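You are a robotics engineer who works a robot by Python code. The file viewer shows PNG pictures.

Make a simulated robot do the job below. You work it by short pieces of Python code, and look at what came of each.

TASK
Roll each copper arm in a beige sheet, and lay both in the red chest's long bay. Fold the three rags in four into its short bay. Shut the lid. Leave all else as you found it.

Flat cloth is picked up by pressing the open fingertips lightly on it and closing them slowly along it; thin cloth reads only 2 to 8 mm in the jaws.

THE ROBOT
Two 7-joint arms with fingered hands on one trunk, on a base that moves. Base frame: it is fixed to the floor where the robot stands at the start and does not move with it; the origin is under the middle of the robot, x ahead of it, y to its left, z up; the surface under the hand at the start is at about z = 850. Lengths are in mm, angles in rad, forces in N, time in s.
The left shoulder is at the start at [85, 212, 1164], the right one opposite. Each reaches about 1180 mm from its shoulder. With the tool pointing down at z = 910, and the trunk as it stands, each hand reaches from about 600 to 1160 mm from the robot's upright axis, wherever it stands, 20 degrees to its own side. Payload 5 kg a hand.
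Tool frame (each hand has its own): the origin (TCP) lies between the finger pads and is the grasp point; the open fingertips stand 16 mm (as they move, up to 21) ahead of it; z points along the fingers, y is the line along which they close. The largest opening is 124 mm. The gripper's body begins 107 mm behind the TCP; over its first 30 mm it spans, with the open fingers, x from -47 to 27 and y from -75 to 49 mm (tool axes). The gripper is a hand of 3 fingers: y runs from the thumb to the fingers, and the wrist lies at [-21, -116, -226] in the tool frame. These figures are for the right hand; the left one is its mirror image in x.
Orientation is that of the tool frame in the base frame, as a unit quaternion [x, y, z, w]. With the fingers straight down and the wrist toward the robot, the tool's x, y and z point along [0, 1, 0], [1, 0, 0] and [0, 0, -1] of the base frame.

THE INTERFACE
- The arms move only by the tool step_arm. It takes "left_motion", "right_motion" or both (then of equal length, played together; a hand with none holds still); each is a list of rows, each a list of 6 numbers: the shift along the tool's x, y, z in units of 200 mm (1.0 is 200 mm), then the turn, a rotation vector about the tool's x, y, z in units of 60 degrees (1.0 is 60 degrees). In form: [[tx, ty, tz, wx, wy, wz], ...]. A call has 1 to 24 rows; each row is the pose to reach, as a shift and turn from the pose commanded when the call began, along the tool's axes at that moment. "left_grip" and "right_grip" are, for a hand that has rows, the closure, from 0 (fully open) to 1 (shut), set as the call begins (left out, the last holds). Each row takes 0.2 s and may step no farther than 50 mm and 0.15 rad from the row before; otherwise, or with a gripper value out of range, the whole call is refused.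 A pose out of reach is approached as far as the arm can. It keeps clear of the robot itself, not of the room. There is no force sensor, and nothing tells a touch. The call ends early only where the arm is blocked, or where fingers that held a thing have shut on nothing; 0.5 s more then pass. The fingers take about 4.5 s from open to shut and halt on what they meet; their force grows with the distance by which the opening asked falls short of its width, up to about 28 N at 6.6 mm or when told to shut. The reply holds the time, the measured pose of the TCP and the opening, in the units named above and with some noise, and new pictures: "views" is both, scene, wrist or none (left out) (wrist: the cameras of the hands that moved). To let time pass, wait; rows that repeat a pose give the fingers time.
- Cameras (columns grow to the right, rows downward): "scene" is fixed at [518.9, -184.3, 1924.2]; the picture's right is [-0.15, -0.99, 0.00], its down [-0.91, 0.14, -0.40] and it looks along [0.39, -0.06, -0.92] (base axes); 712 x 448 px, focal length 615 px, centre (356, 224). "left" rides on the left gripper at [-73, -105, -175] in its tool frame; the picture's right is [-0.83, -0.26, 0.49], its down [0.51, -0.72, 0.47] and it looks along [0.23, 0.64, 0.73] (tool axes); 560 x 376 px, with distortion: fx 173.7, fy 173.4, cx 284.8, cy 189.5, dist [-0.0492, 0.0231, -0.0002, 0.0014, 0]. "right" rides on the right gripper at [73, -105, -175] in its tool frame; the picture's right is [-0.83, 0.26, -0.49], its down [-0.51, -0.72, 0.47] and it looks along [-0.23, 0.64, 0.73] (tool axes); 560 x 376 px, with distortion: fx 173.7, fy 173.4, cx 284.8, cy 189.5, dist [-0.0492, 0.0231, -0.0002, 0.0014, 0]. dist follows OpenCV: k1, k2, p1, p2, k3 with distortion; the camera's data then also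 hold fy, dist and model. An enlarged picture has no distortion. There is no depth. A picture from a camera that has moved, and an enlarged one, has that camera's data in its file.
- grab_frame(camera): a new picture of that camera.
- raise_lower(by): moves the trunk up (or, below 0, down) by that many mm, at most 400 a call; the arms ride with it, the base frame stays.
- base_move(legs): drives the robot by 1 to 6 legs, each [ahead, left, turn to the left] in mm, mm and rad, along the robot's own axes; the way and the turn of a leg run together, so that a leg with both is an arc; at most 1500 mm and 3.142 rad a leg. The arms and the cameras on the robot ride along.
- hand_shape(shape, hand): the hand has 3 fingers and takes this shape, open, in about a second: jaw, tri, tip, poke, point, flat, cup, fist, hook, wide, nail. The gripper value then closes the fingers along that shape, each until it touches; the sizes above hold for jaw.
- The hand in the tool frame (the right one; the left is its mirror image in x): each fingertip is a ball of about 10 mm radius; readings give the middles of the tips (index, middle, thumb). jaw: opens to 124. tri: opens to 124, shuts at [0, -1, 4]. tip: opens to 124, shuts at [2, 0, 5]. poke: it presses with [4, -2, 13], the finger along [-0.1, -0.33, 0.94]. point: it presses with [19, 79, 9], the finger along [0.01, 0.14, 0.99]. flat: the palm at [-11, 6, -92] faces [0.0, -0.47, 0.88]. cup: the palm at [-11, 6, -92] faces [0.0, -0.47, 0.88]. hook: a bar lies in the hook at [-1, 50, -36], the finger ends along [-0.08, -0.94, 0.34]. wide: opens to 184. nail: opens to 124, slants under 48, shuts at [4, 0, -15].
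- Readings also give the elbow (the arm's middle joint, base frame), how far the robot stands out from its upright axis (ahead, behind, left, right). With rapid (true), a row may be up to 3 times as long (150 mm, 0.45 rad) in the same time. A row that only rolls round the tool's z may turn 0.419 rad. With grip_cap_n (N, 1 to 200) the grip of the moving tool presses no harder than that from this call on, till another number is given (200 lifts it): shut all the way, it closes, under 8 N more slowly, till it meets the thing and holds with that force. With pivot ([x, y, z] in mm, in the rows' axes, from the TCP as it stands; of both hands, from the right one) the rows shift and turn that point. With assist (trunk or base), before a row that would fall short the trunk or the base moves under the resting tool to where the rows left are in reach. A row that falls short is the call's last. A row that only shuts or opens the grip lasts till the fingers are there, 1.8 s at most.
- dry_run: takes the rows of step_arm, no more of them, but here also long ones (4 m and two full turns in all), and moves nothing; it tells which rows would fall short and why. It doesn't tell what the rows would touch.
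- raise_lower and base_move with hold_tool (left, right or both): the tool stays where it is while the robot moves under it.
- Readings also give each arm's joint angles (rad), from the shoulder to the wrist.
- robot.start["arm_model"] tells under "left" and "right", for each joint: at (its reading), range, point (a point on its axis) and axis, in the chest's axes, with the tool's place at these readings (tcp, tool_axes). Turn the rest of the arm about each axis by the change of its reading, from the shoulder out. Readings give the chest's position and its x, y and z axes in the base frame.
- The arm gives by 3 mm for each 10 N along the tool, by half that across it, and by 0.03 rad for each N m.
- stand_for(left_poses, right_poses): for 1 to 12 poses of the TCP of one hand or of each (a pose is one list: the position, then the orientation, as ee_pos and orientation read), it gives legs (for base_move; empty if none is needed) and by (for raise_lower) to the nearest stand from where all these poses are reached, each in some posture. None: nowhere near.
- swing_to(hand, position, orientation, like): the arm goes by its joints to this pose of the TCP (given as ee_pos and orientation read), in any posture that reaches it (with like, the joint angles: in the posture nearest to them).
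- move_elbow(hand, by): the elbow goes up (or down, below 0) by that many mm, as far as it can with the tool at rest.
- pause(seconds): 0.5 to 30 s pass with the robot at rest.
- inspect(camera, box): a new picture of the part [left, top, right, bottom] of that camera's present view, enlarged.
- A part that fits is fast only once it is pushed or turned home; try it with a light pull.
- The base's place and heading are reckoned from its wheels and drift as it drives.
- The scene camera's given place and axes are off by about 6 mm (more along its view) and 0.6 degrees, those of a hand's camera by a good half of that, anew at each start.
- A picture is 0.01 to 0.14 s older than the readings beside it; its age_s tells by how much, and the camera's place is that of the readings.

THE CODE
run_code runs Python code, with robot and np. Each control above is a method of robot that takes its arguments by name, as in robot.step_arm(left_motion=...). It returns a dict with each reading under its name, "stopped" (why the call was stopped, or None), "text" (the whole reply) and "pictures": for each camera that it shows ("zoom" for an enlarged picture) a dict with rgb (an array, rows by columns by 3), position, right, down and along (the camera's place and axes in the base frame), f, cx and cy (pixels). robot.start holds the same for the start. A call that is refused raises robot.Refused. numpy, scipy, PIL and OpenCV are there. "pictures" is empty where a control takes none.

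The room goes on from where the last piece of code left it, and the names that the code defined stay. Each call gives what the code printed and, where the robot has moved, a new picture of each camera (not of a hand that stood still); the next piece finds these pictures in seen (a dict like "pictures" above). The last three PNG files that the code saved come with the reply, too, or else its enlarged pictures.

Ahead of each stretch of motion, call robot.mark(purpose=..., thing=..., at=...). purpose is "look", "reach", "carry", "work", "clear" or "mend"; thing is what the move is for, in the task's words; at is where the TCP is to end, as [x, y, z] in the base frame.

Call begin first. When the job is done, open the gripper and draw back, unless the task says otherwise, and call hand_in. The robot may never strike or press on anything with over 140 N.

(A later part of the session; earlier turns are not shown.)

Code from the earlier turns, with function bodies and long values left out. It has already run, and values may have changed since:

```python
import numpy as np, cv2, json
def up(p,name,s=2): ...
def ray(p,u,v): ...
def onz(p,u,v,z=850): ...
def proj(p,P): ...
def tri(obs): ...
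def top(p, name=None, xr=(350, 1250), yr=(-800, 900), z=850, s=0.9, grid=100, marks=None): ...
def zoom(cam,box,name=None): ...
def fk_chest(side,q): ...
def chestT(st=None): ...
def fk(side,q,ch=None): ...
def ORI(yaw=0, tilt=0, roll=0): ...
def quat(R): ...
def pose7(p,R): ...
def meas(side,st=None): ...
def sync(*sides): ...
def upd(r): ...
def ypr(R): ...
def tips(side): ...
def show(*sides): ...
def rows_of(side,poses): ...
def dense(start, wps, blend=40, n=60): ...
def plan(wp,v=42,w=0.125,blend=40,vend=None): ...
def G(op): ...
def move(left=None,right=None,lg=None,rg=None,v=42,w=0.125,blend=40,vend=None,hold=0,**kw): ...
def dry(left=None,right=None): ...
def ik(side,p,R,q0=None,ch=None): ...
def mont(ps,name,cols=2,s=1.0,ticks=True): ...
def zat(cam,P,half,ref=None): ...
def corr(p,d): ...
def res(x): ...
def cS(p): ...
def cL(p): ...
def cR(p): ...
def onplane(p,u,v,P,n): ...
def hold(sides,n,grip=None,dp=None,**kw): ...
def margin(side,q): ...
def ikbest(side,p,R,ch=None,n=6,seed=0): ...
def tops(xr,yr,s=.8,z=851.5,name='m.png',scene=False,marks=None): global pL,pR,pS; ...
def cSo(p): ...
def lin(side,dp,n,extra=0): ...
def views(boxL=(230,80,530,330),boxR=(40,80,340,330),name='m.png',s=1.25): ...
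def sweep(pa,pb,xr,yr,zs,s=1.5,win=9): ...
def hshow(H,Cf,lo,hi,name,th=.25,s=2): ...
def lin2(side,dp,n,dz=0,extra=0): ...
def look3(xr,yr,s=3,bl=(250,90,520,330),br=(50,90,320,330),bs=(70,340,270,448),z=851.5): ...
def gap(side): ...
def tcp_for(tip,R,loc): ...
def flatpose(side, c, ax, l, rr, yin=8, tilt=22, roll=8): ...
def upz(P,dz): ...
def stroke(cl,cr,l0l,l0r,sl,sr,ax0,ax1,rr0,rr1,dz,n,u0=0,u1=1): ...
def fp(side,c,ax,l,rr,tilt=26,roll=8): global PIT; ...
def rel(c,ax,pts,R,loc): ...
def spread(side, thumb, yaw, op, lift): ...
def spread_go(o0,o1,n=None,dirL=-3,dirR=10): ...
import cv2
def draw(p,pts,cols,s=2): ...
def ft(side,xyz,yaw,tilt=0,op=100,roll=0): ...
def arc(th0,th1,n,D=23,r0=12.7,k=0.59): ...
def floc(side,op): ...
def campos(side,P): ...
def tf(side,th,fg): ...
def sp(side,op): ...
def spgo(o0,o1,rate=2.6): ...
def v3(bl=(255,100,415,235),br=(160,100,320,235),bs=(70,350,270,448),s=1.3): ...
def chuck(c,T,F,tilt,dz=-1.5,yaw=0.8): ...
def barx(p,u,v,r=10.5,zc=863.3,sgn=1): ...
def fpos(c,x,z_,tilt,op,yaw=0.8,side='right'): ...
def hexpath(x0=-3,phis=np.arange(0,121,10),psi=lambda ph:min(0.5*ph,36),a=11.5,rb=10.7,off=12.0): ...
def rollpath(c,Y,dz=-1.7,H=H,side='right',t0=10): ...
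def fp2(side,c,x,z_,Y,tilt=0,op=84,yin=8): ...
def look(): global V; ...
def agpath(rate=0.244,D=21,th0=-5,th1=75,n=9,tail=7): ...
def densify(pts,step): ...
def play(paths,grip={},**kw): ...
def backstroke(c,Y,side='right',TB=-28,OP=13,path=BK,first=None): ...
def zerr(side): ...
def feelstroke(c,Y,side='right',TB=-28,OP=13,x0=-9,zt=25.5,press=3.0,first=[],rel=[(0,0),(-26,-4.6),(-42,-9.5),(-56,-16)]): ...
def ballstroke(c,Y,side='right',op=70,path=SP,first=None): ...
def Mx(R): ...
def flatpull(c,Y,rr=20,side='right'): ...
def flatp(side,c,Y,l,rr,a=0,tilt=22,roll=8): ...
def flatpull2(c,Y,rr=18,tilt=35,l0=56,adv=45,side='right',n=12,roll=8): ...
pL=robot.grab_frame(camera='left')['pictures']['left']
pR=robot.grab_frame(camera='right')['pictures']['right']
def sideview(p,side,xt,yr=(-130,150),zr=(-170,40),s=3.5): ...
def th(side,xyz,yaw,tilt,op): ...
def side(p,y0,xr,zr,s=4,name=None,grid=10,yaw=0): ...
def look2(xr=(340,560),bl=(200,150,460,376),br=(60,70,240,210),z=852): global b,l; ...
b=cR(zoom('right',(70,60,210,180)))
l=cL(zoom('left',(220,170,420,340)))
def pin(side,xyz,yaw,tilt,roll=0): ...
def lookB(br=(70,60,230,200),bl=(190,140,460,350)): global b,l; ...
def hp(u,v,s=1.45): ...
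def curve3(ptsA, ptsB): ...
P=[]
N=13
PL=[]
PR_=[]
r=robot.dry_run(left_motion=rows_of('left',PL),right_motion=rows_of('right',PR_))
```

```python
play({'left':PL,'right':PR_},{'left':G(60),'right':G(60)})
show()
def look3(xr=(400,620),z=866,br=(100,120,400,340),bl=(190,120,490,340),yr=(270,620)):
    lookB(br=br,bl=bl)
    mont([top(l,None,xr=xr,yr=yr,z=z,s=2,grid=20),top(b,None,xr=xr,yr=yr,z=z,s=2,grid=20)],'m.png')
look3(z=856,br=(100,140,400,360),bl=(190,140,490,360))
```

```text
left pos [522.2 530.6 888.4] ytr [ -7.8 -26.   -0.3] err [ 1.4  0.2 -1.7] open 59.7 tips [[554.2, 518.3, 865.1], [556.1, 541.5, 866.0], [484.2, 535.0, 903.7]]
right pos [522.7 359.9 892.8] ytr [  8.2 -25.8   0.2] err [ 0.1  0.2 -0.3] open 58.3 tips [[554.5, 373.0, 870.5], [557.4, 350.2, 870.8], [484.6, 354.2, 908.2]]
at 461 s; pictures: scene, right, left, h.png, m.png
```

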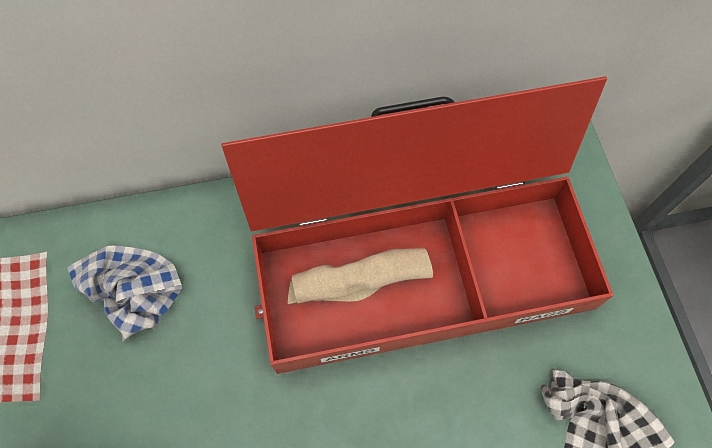

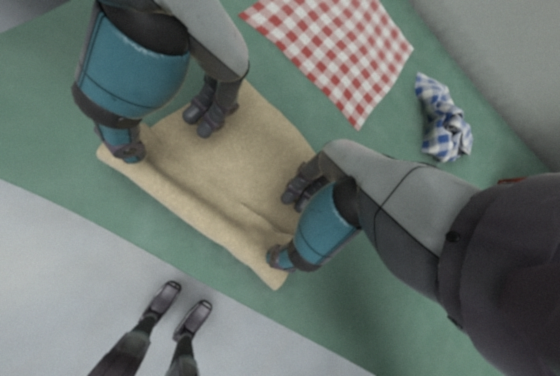

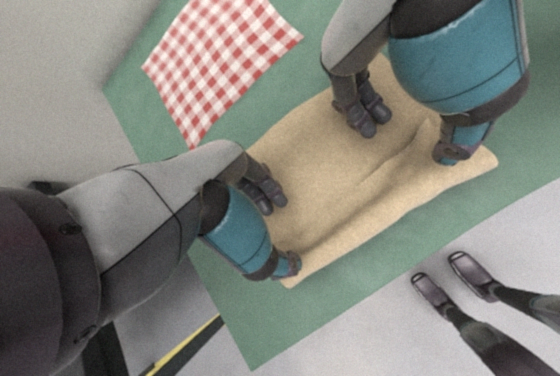

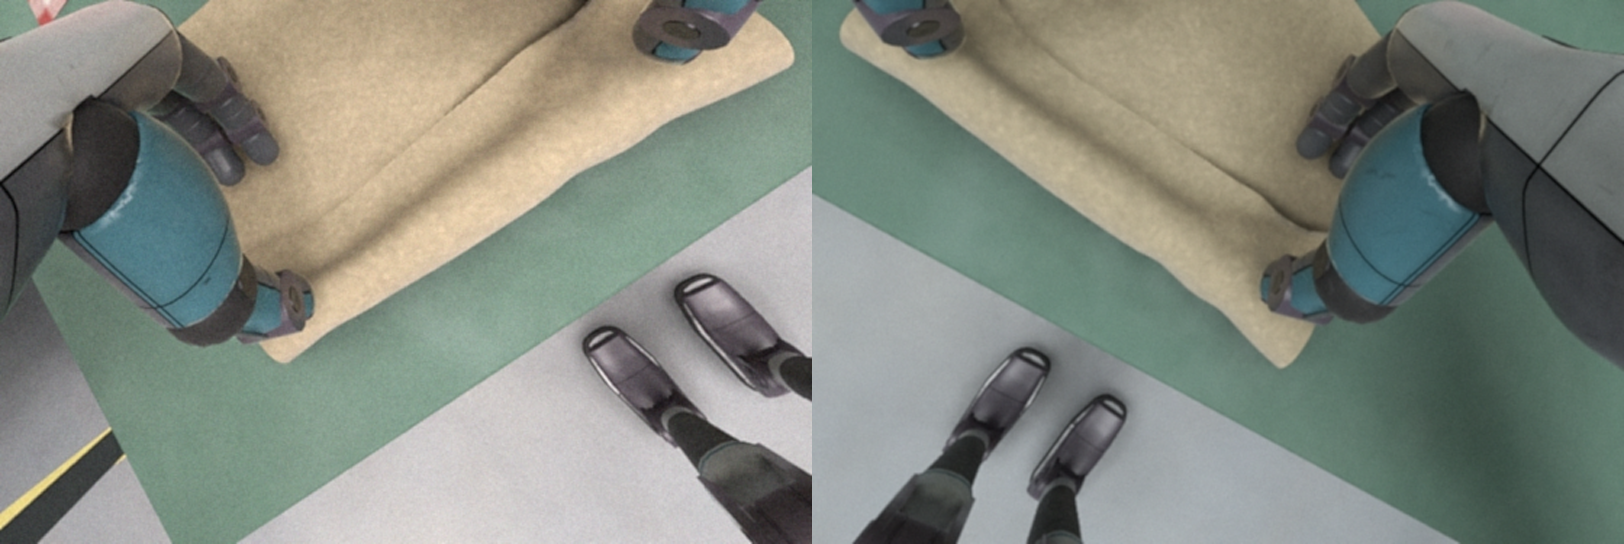

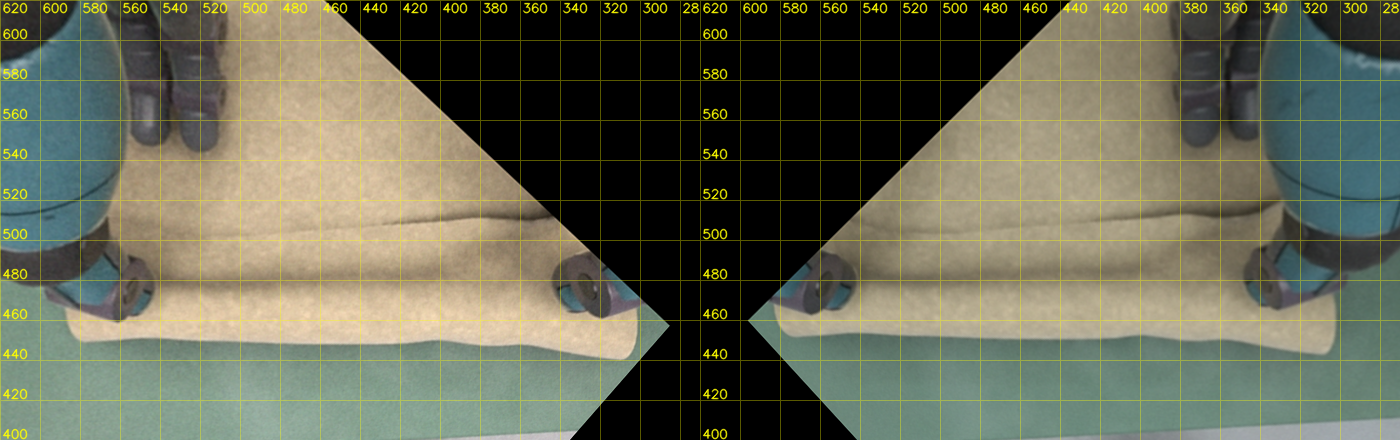

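```python
robot.mark(purpose='work',thing='edge of the beige sheet (tuck)',at=[490,444,885])
move(left=[ft('left',(540,528,867),-8,-24,60),ft('left',(534,528,861.5),-8,-22,60)],right=[ft('right',(543,358,869),8,-24,60),ft('right',(537,357,862.5),8,-22,60)],v=8,blend=3)
show()
```

```text
left pos [500.2 528.6 881.5] ytr [ -7.9 -21.8  -0.2] err [ 1.3 -0.2 -0.1] open 59.4 tips [[533.2, 515.6, 861.7], [535.6, 539.3, 861.5], [461.2, 533.2, 894.0]]
right pos [502.6 354.8 884.1] ytr [  8.1 -21.8  -0.1] err [ 0.6 -0.3  1.5] open 58.3 tips [[534.7, 368.3, 863.5], [538.8, 345.1, 864.5], [463.5, 349.1, 896.8]]
at 463 s; pictures: scene, right, left
```

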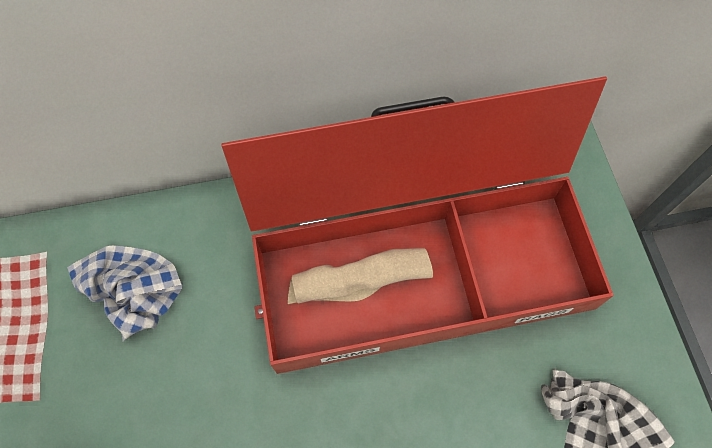

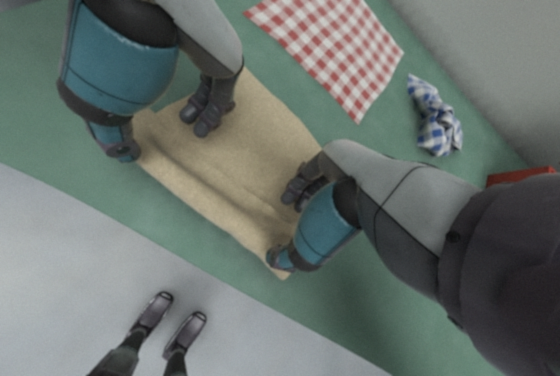

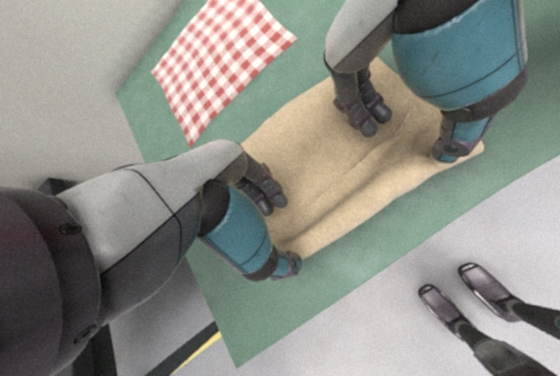

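```python
move(left=[ft('left',(531,528,864.5),-8,-22,60),ft('left',(512,528,864.5),-8,-21,60),ft('left',(492.5,528,864.3),-8,-14,60)],right=[ft('right',(534,357,865.7),8,-22,60),ft('right',(512,357,865.7),8,-21,60),ft('right',(490.5,357,865.5),8,-14,60)],v=8,blend=2)
show()
look3(z=860,br=(110,120,370,320),bl=(210,120,470,320))
```

```text
left pos [455.8 528.7 878.1] ytr [ -7.9 -13.8  -0.2] err [ 0.8 -0.5 -1.2] open 60.2 tips [[491.6, 515.8, 862.6], [493.7, 539.1, 863.0], [415.4, 533.4, 885.0]]
right pos [453.7 355.3 880.7] ytr [  7.8 -13.9  -0.1] err [0.6 0.6 0.2] open 59.7 tips [[490.2, 369.2, 864.7], [492.7, 346.0, 865.4], [413.2, 349.6, 887.8]]
at 465 s; pictures: scene, right, left, h.png, m.png
```

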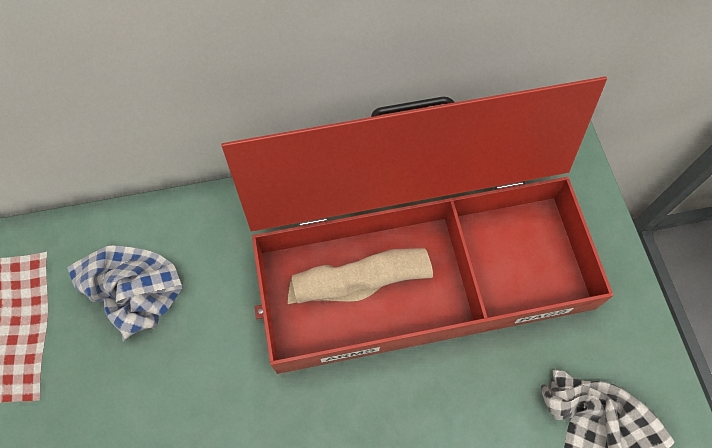

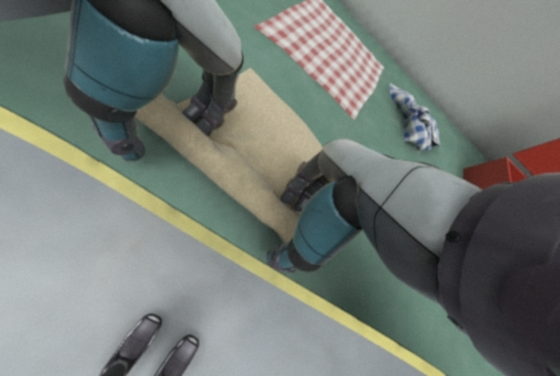

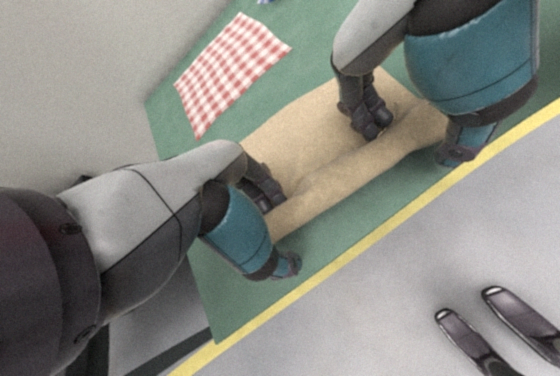

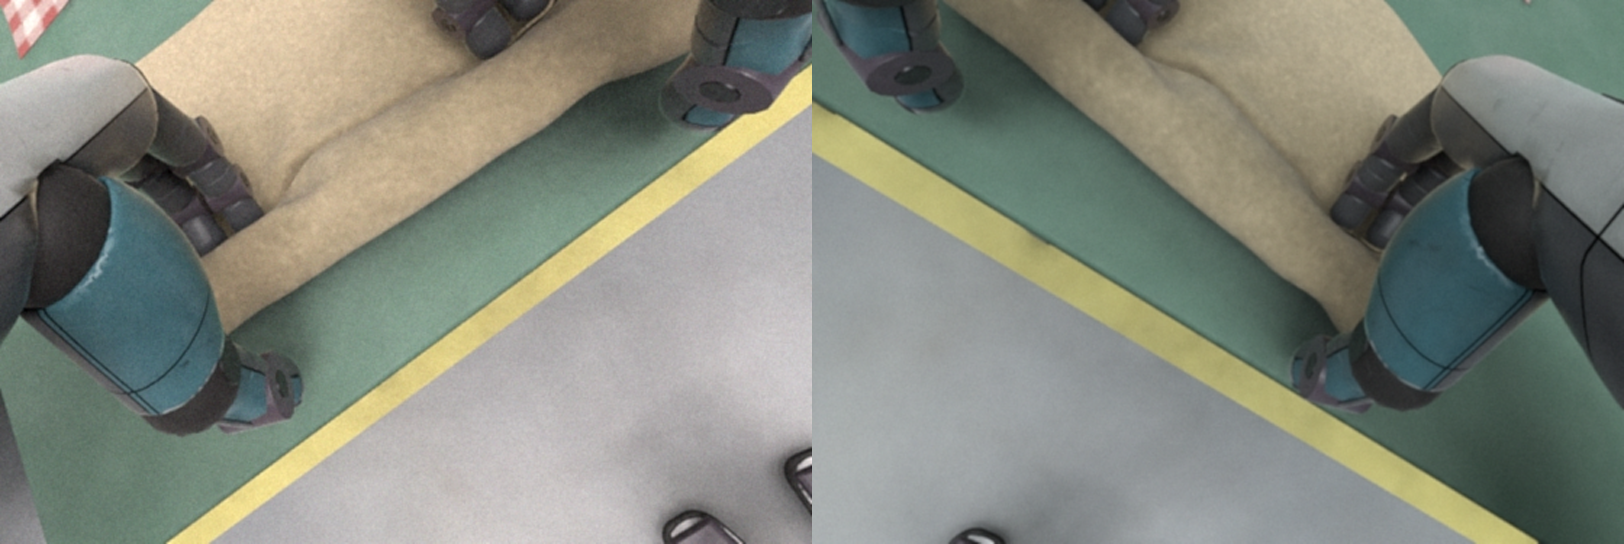

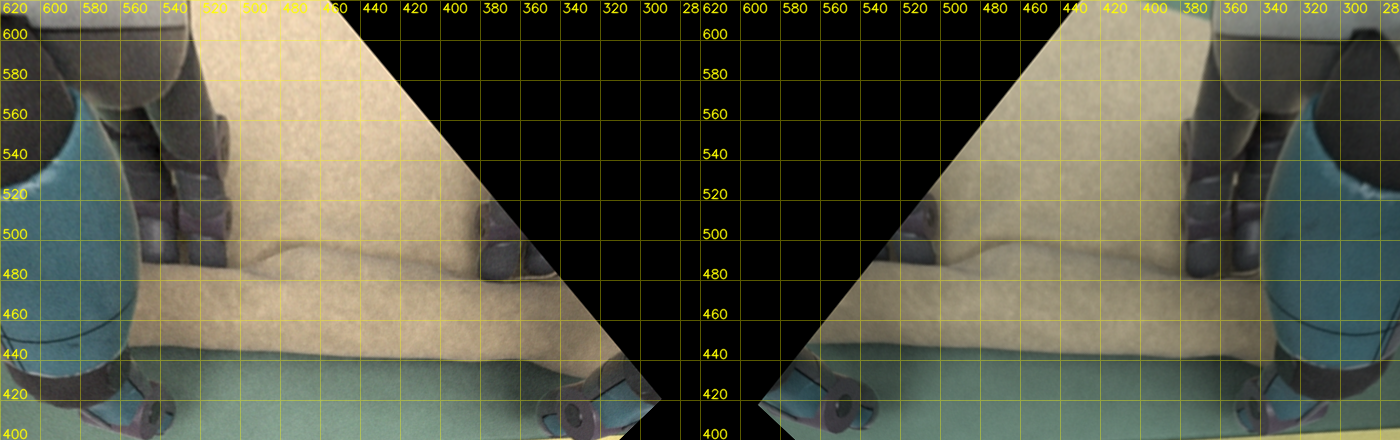

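```python
a1=zoom('left',(255,165,335,230)); a2=zoom('left',(335,90,435,165)); b1=zoom('right',(170,95,260,165)); b2=zoom('right',(245,160,325,225))
mont([a1,a2,b1,b2],'h.png',s=1.3)
tops((400,720),(270,620),s=2,z=856)
```

```text
at 465 s; pictures: h.png, m.png
```

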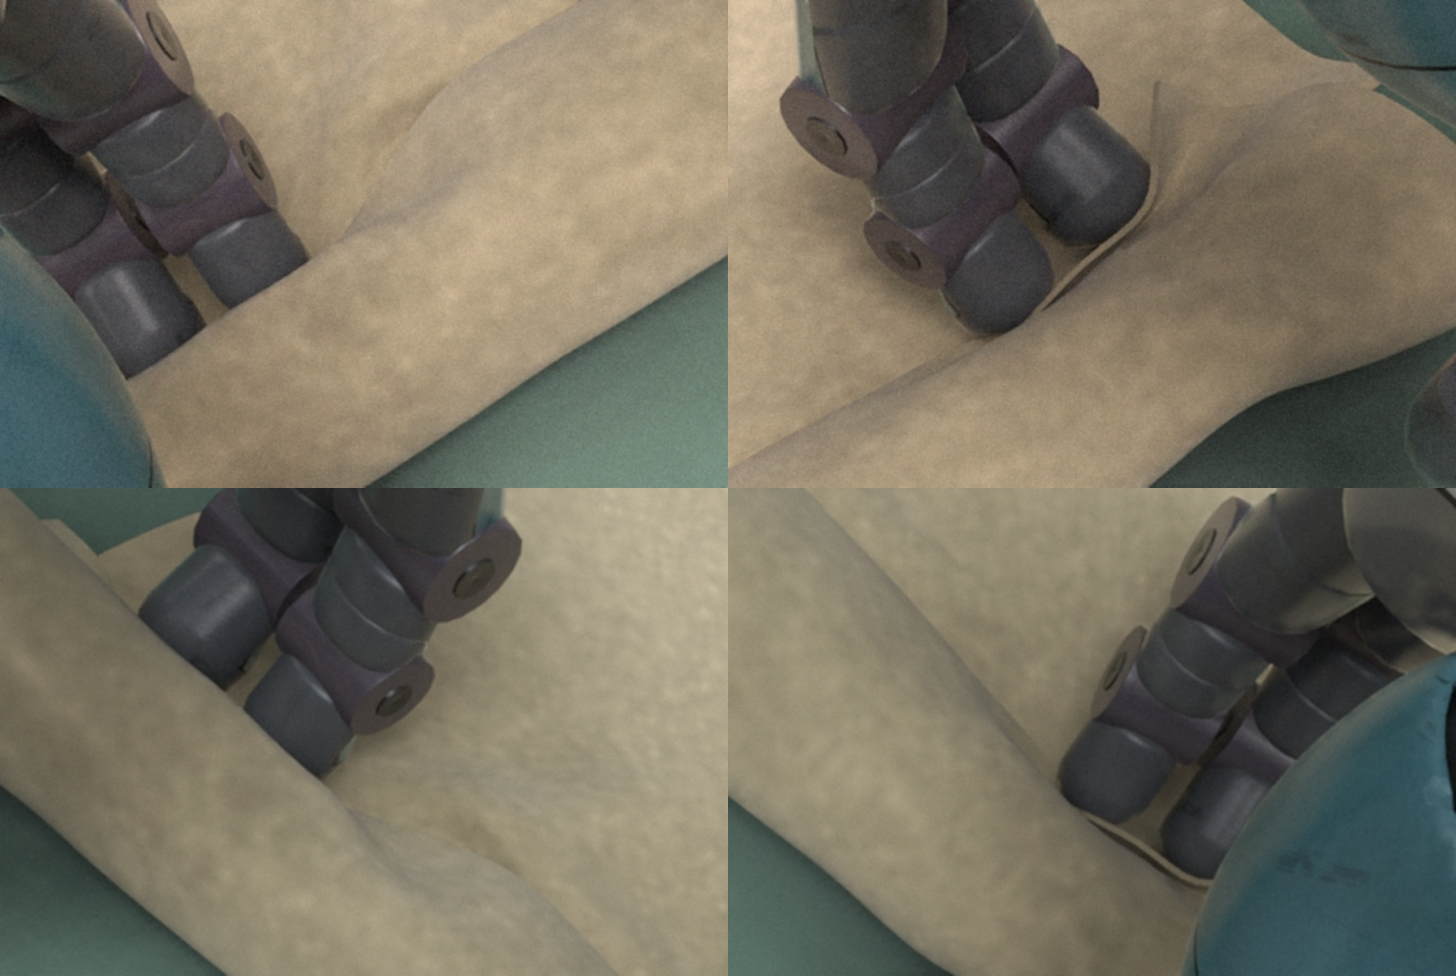

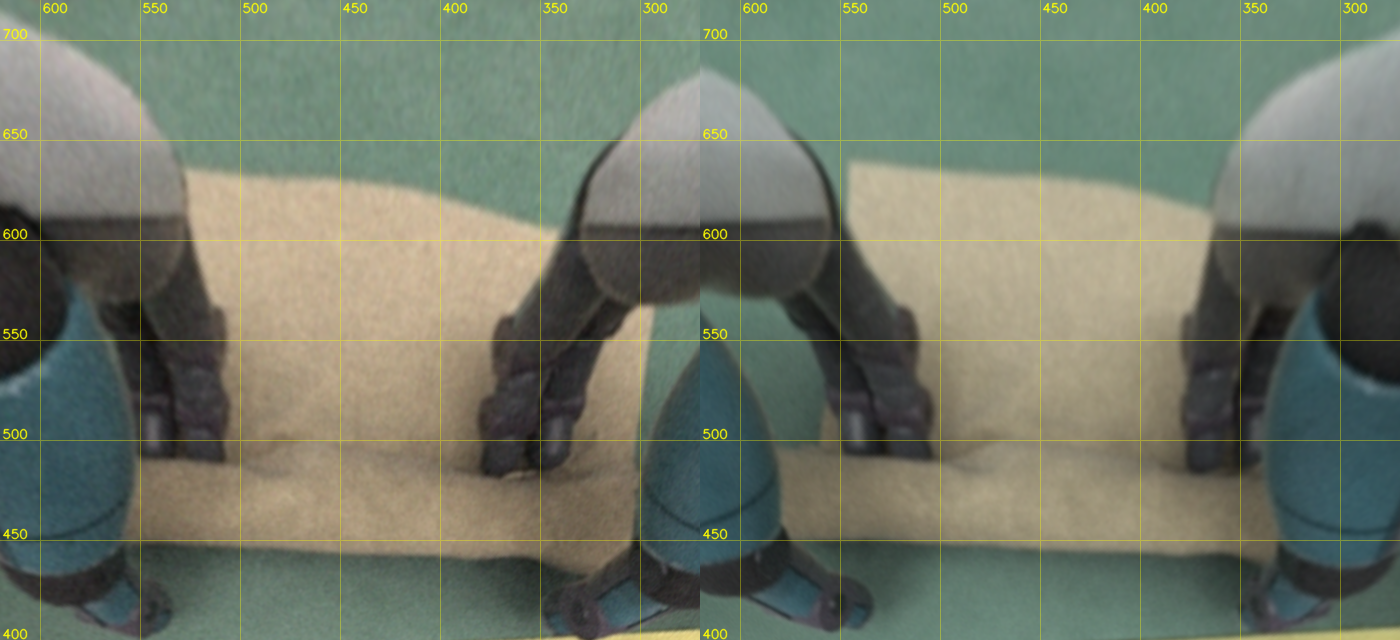

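```python
def repose(p,side_,P,R):
    P0,R0_=meas(side_); D=R@R0_.T; q=dict(p)
    q['position']=P+D@(np.array(p['position'])-P0)
    for k in ('right','down','along'): q[k]=D@np.array(p[k])
    return q
q=repose(cR(pR),'right',np.array([497.1,352.2,896.3]),ORI(7.9,-4,0)); print('far-left t451',onz(q,230,96,852))
q=repose(cL(pL),'left',np.array([431.8,539.9,915.3]),ORI(-7.9,22.1,-0.4)); print('far-right t444',onz(q,372,131,852))
q=repose(cL(pL),'left',np.array([522.2,530.6,888.4]),ORI(-7.8,-26,-0.3)); print('far-right t461',onz(q,383,53,852))
print('now',onz(cR(pR),251,70,852),onz(cL(pL),381,66,852))
a=cL(zoom('left',(270,110,410,220))); b_=cR(zoom('right',(170,110,310,220)))
ims=[top(p_,None,xr=(430,530),yr=(370,520),z=z_,s=5,grid=20) for z_ in (858,876) for p_ in (a,b_)]
ims=[np.clip((i.astype(float)-i.mean())*2.2+130,0,255).astype(np.uint8) for i in ims]
mont(ims,'m.png')
```

```text
far-left t451 [659.607 551.12  852.   ]
far-right t444 [619.76  298.729 852.   ]
far-right t461 [627.253 290.98  852.   ]
now [640.239 542.787 852.   ] [565.69  289.174 852.   ]
at 465 s; pictures: m.png
```

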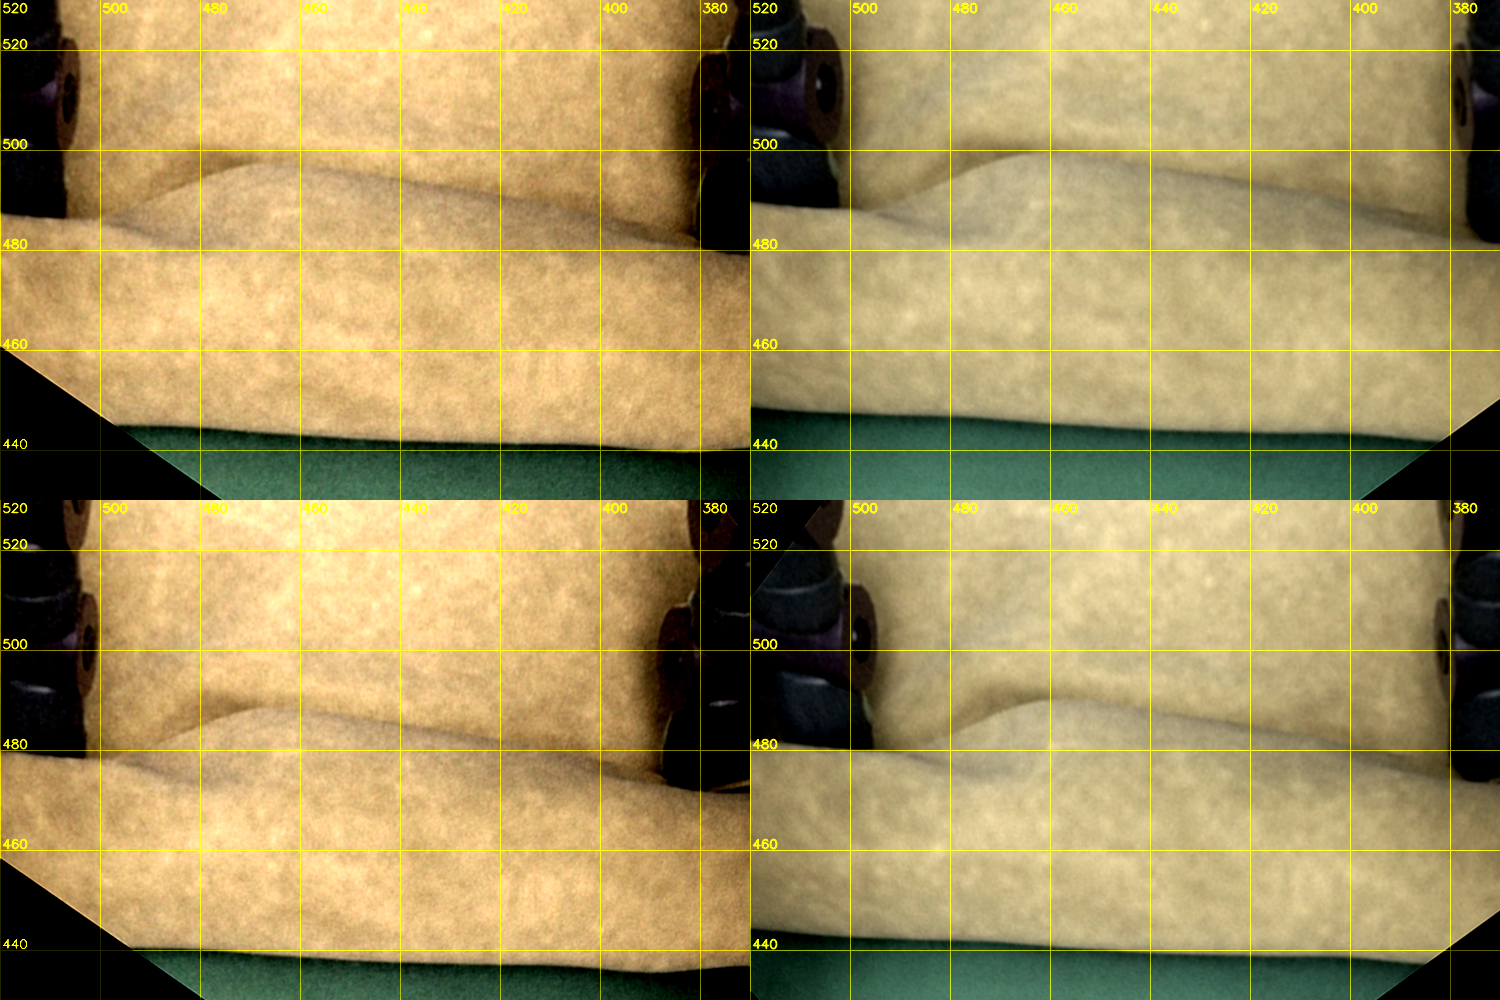

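```python
robot.mark(purpose='mend',thing='beige sheet (smooth the lower layer)',at=[500,444,890])
move(left=[ft('left',(495,528,862.5),-8,-15,60),ft('left',(515,528,862.5),-8,-22,60),ft('left',(520,527,872),-8,-23,60)],right=[ft('right',(493,357,863.8),8,-15,60),ft('right',(521,357,863.8),8,-22,60),ft('right',(526,357,874),8,-23,60)],v=9,blend=2,vend=0.8)
move(left=[th('left',(470,530,900),-8,-22,32)],right=[th('right',(472,352,903),8,-22,32)],lg=G(32),rg=G(32),v=3,w=0.05)
show()
look3(z=856,br=(110,120,370,320),bl=(210,120,470,320))
```

```text
left pos [496.  526.5 890.8] ytr [ -8.1 -22.1  -0.3] err [ 1.  -0.4 -1.5] open 31.3 tips [[510.4, 516.6, 880.5], [516.8, 538.7, 878.5], [480.4, 528.5, 896.6]]
right pos [496.5 355.6 895.7] ytr [  7.9 -22.3   0.1] err [-0.4 -0.3  0.4] open 31.1 tips [[513.9, 366.3, 881.8], [518.8, 343.3, 881.4], [474.4, 352.6, 902.2]]
at 468 s; pictures: scene, right, left, h.png, m.png
```

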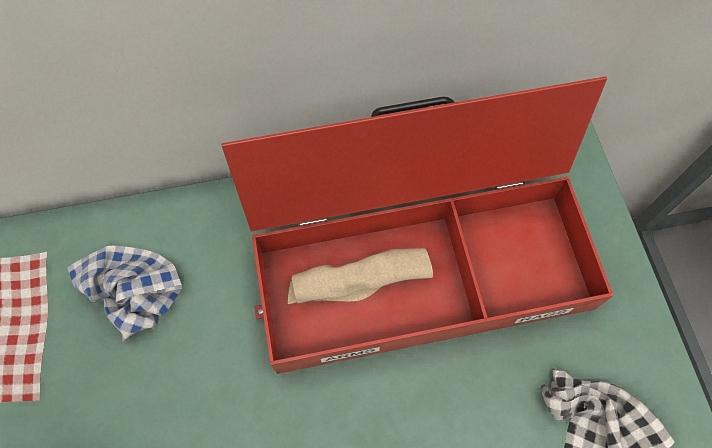

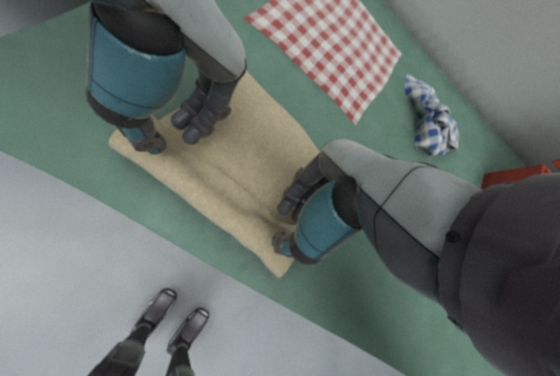

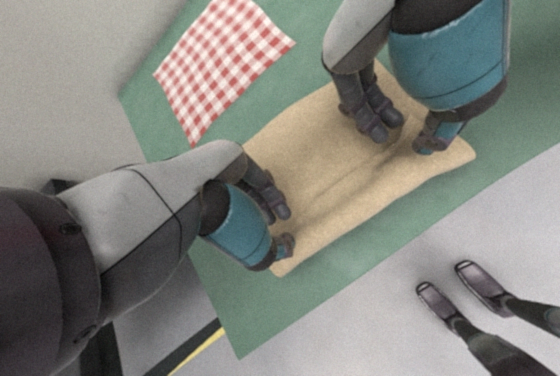

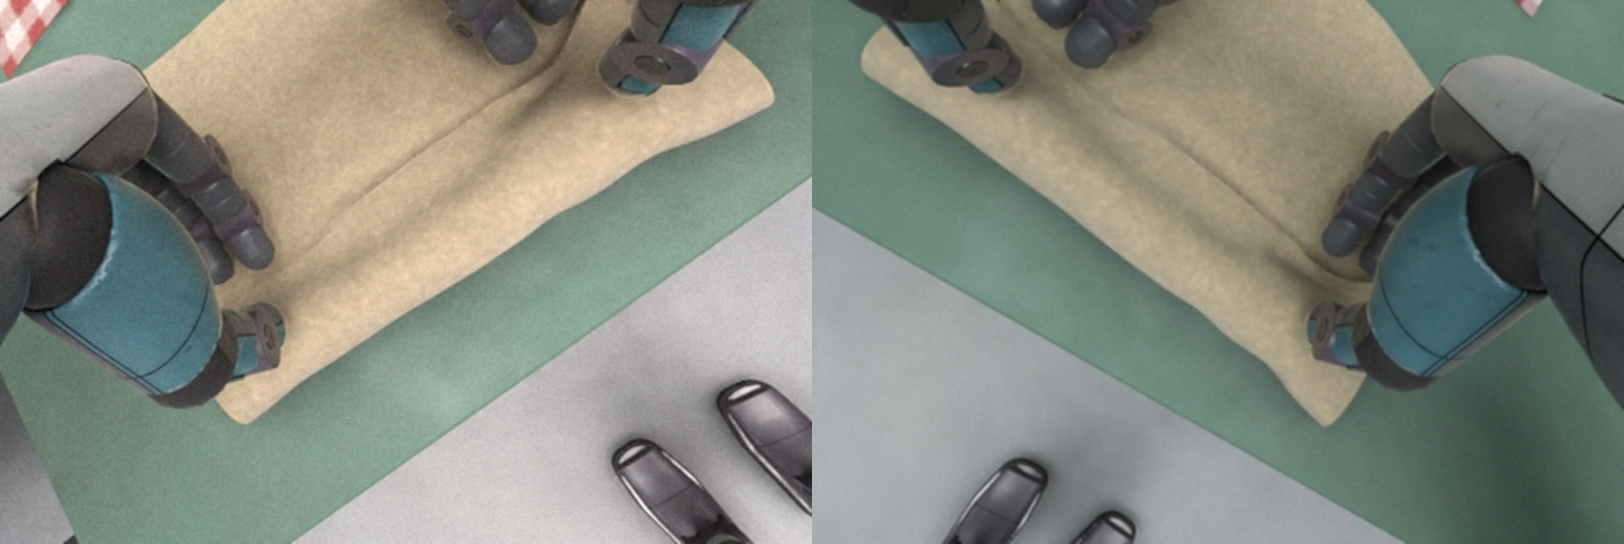

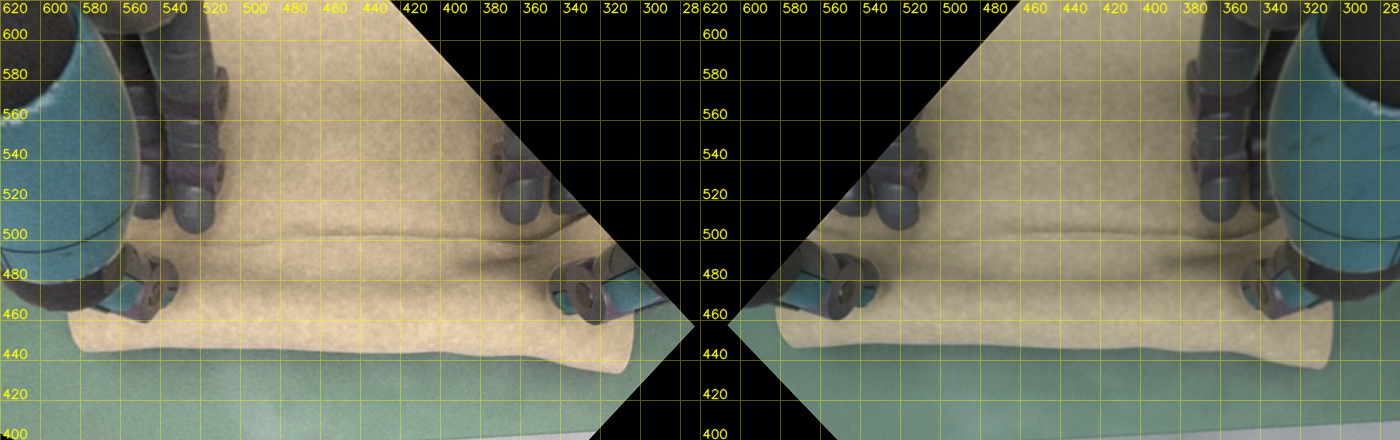

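```python
r=robot.grab_frame(camera='left'); print([k for k in r.keys()])
upd(r); show()
# stereo profile of the cloth along x at several y
def prof(pa,pb,y0,xs,zs=np.arange(848,892,0.5),wy=14,wx=3):
    ga=cv2.cvtColor(np.ascontiguousarray(pa['rgb']),cv2.COLOR_RGB2GRAY).astype(np.float32); gb=cv2.cvtColor(np.ascontiguousarray(pb['rgb']),cv2.COLOR_RGB2GRAY).astype(np.float32)
    hpf=lambda g: cv2.GaussianBlur(g,(0,0),1.2)-cv2.GaussianBlur(g,(0,0),7)
    ga=hpf(ga); gb=hpf(gb); out=[]
    for x in xs:
        X,Y_=np.meshgrid(x+np.arange(-wx,wx+.1,.5),y0+np.arange(-wy,wy+.1,.5)); sc=[]
        for z_ in zs:
            P=np.stack([X,Y_,np.full_like(X,z_)],-1)
            ua=proj(pa,P).astype(np.float32); best=-1
            A=cv2.remap(ga,ua[...,0],ua[...,1],cv2.INTER_LINEAR); A=A-A.mean(0)
            for dx in (-1,0,1,2,3):
                ub=proj(pb,P+[dx,0,0]).astype(np.float32); B=cv2.remap(gb,ub[...,0],ub[...,1],cv2.INTER_LINEAR); B=B-B.mean(0)
                best=max(best,(A*B).sum()/np.sqrt((A*A).sum()*(B*B).sum()+1e-6))
            sc.append(best)
        k=int(np.argmax(sc)); out.append((x,zs[k],round(float(sc[k]),2)))
    return out
a=cL(zoom('left',(280,140,400,250))); b_=cR(zoom('right',(170,140,290,250)))
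print(prof(a,b_,440,np.arange(446,525,5),wy=30))
```

```text
['stopped', 'text', 'taken', 'pictures']
left pos [496.  526.5 890.8] ytr [ -8.1 -22.1  -0.3] err [ 1.  -0.4 -1.5] open 31.3 tips [[510.4, 516.6, 880.5], [516.8, 538.7, 878.5], [480.4, 528.5, 896.6]]
right pos [496.5 355.6 895.7] ytr [  7.9 -22.3   0.1] err [-0.4 -0.3  0.4] open 31.1 tips [[513.9, 366.3, 881.8], [518.8, 343.3, 881.4], [474.4, 352.6, 902.2]]
[(np.int64(446), np.float64(848.0), 0.84), (np.int64(451), np.float64(848.0), 0.74), (np.int64(456), np.float64(848.0), 0.83), (np.int64(461), np.float64(848.0), 0.84), (np.int64(466), np.float64(848.0), 0.87), (np.int64(471), np.float64(848.0), 0.79), (np.int64(476), np.float64(848.0), 0.71), (np.int64(481), np.float64(848.0), 0.46), (np.int64(486), np.float64(848.0), 0.29), (np.int64(491), np.float64(848.0), 0.07), (np.int64(496), np.float64(876.5), 0.18), (np.int64(501), np.float64(871.0), 0.33), (np.int64(506), np.float64(848.0), 0.2), (np.int64(511), np.float64(874.5), 0.06), (np.int64(516), np.float64(866.0), 0.13), (np.int64(521), np.float64(876.0), 0.16)]
at 468 s; pictures: 878_zoom.png, 879_zoom.png
```

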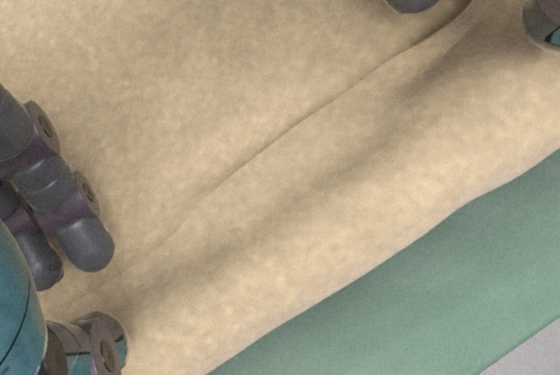

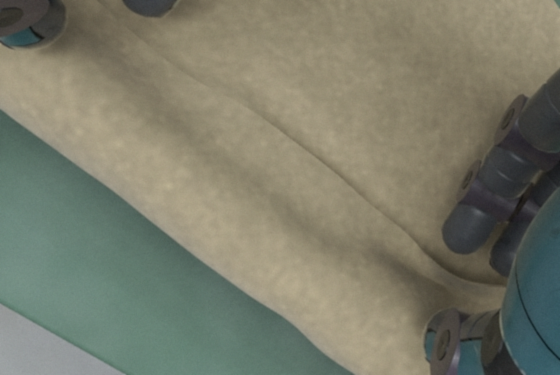

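```python
robot.mark(purpose='work',thing='edge of the beige sheet (tuck)',at=[480,444,880])
move(left=[th('left',(467,528,893),-8,-20,32),th('left',(467,528,886.5),-8,-19,32)],right=[th('right',(466,354,896),8,-20,32),th('right',(466,354,888),8,-19,32)],v=5,blend=2)
show()
```

```text
left pos [493.8 524.4 879.5] ytr [ -8.2 -19.   -0.2] err [ 1.4 -0.4 -0.6] open 30.8 tips [[514.1, 513.9, 865.9], [516.9, 536.9, 866.3], [467.3, 527.8, 885.0]]
right pos [490.6 358.7 882. ] ytr [  8.  -19.2  -0.1] err [-0.7  0.8  0.4] open 32.1 tips [[510.5, 369.7, 867.6], [514.8, 347.4, 868.5], [464.7, 354.9, 888.6]]
at 470 s; pictures: scene, right, left
```

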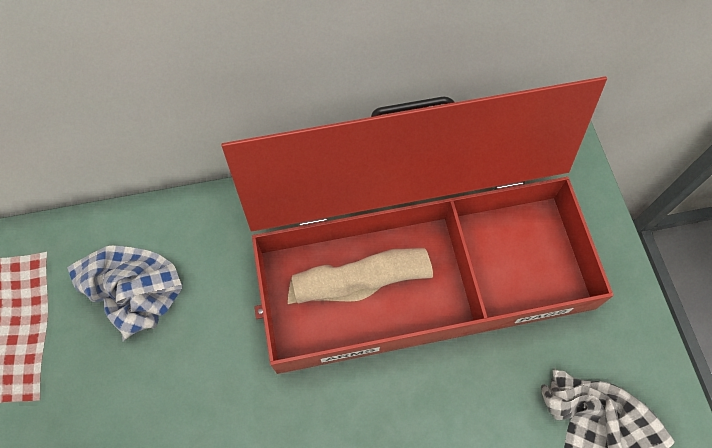

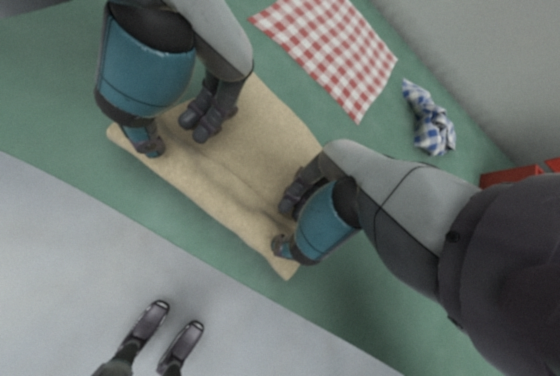

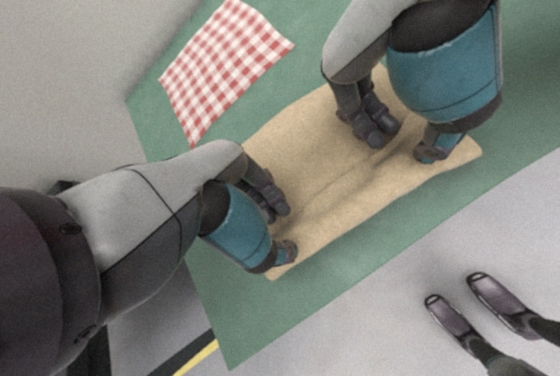

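```python
move(left=[th('left',(464,528,886),-8,-18.5,32),th('left',(458.5,528,885.5),-8,-18,32),th('left',(453,528,883),-8,-15.5,32),th('left',(449,528,880),-8,-12,32)],
     right=[th('right',(463,354,887),8,-18.5,32),th('right',(456,354,886.2),8,-18,32),th('right',(450,354,883.6),8,-15,32),th('right',(445,354,879.6),8,-10,32)],v=5,w=0.04,blend=2)
show()
look3(z=862,br=(130,110,350,300),bl=(230,110,450,300))
```

```text
left pos [476.3 524.2 875.1] ytr [ -8.2 -11.9  -0.1] err [ 1.3 -0.5 -1.7] open 30.8 tips [[498.1, 513.5, 864.3], [500.9, 536.5, 864.7], [449.3, 527.6, 877.3]]
right pos [470.9 358.3 877.9] ytr [ 7.9 -9.9 -0.1] err [-0.1  0.3  0.6] open 31.1 tips [[492.9, 369.6, 867.1], [496.9, 347.2, 868.1], [443.2, 354.3, 879.2]]
at 472 s; pictures: scene, right, left, h.png, m.png
```

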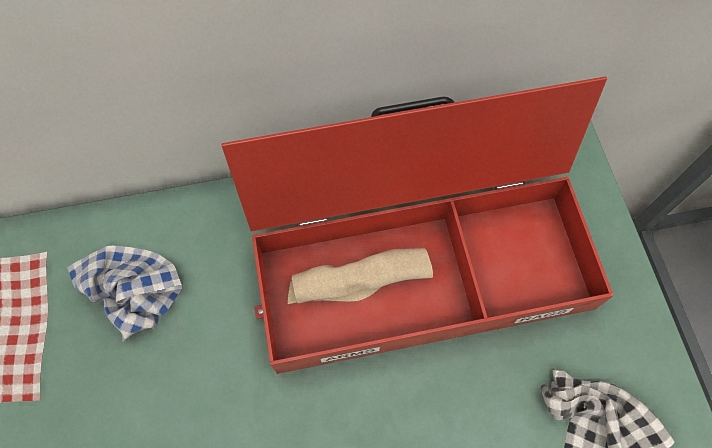

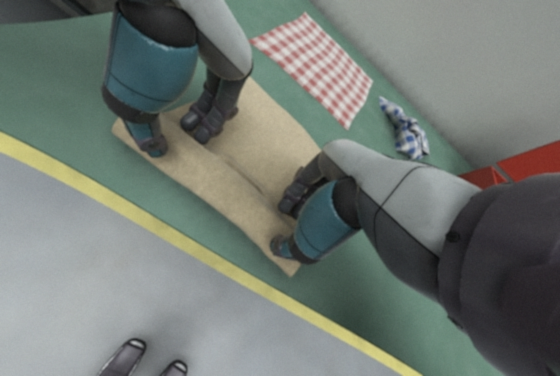

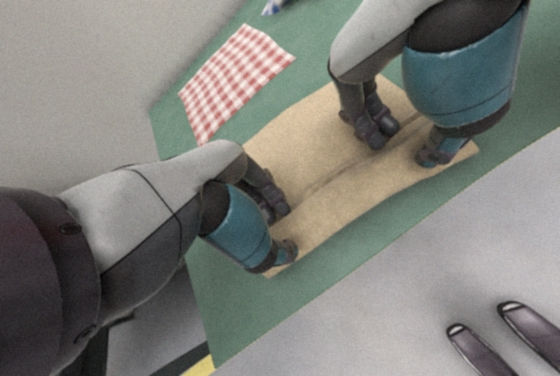

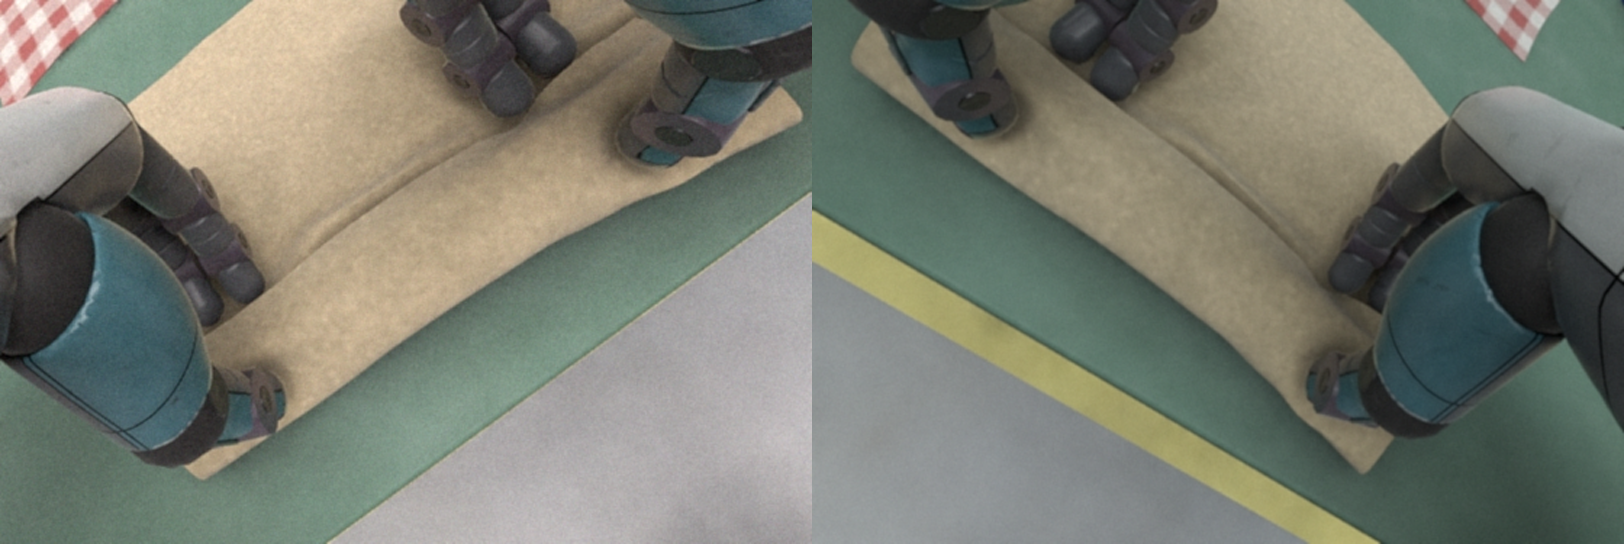

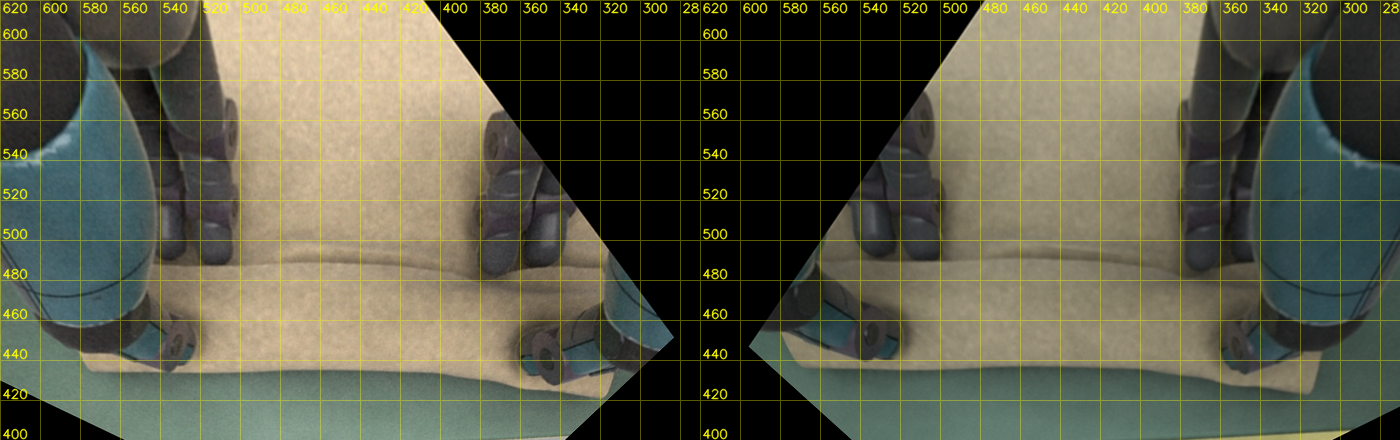

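```python
move(left=[ft('left',(499,526,878),-8,-12,40),ft('left',(493,526,881),-8,-6,52),ft('left',(491.5,526,873),-8,-2,52),ft('left',(491,526,866),-8,0,52)],
     right=[ft('right',(495,358,881),8,-12,40),ft('right',(489,358,884),8,-6,56),ft('right',(487.5,358,876),8,-2,56),ft('right',(487,358,867.5),8,0,56)],lg=G(52),rg=G(56),v=6,w=0.04,blend=4)
show()
look3(z=862,br=(130,110,350,300),bl=(230,110,450,300))
```

```text
left pos [455.9 526.4 870.2] ytr [-8.2 -0.2 -0.2] err [ 0.9 -0.6 -1.2] open 51.6 tips [[490.2, 512.7, 863.6], [493.0, 536.8, 864.1], [419.4, 531.1, 866.9]]
right pos [448.8 356.3 873.3] ytr [7.8 0.1 0.2] err [-0.2  0.6  0.3] open 55.6 tips [[484.7, 370.3, 867.6], [488.2, 347.8, 867.9], [410.1, 351.0, 870.9]]
at 474 s; pictures: scene, right, left, h.png, m.png
```

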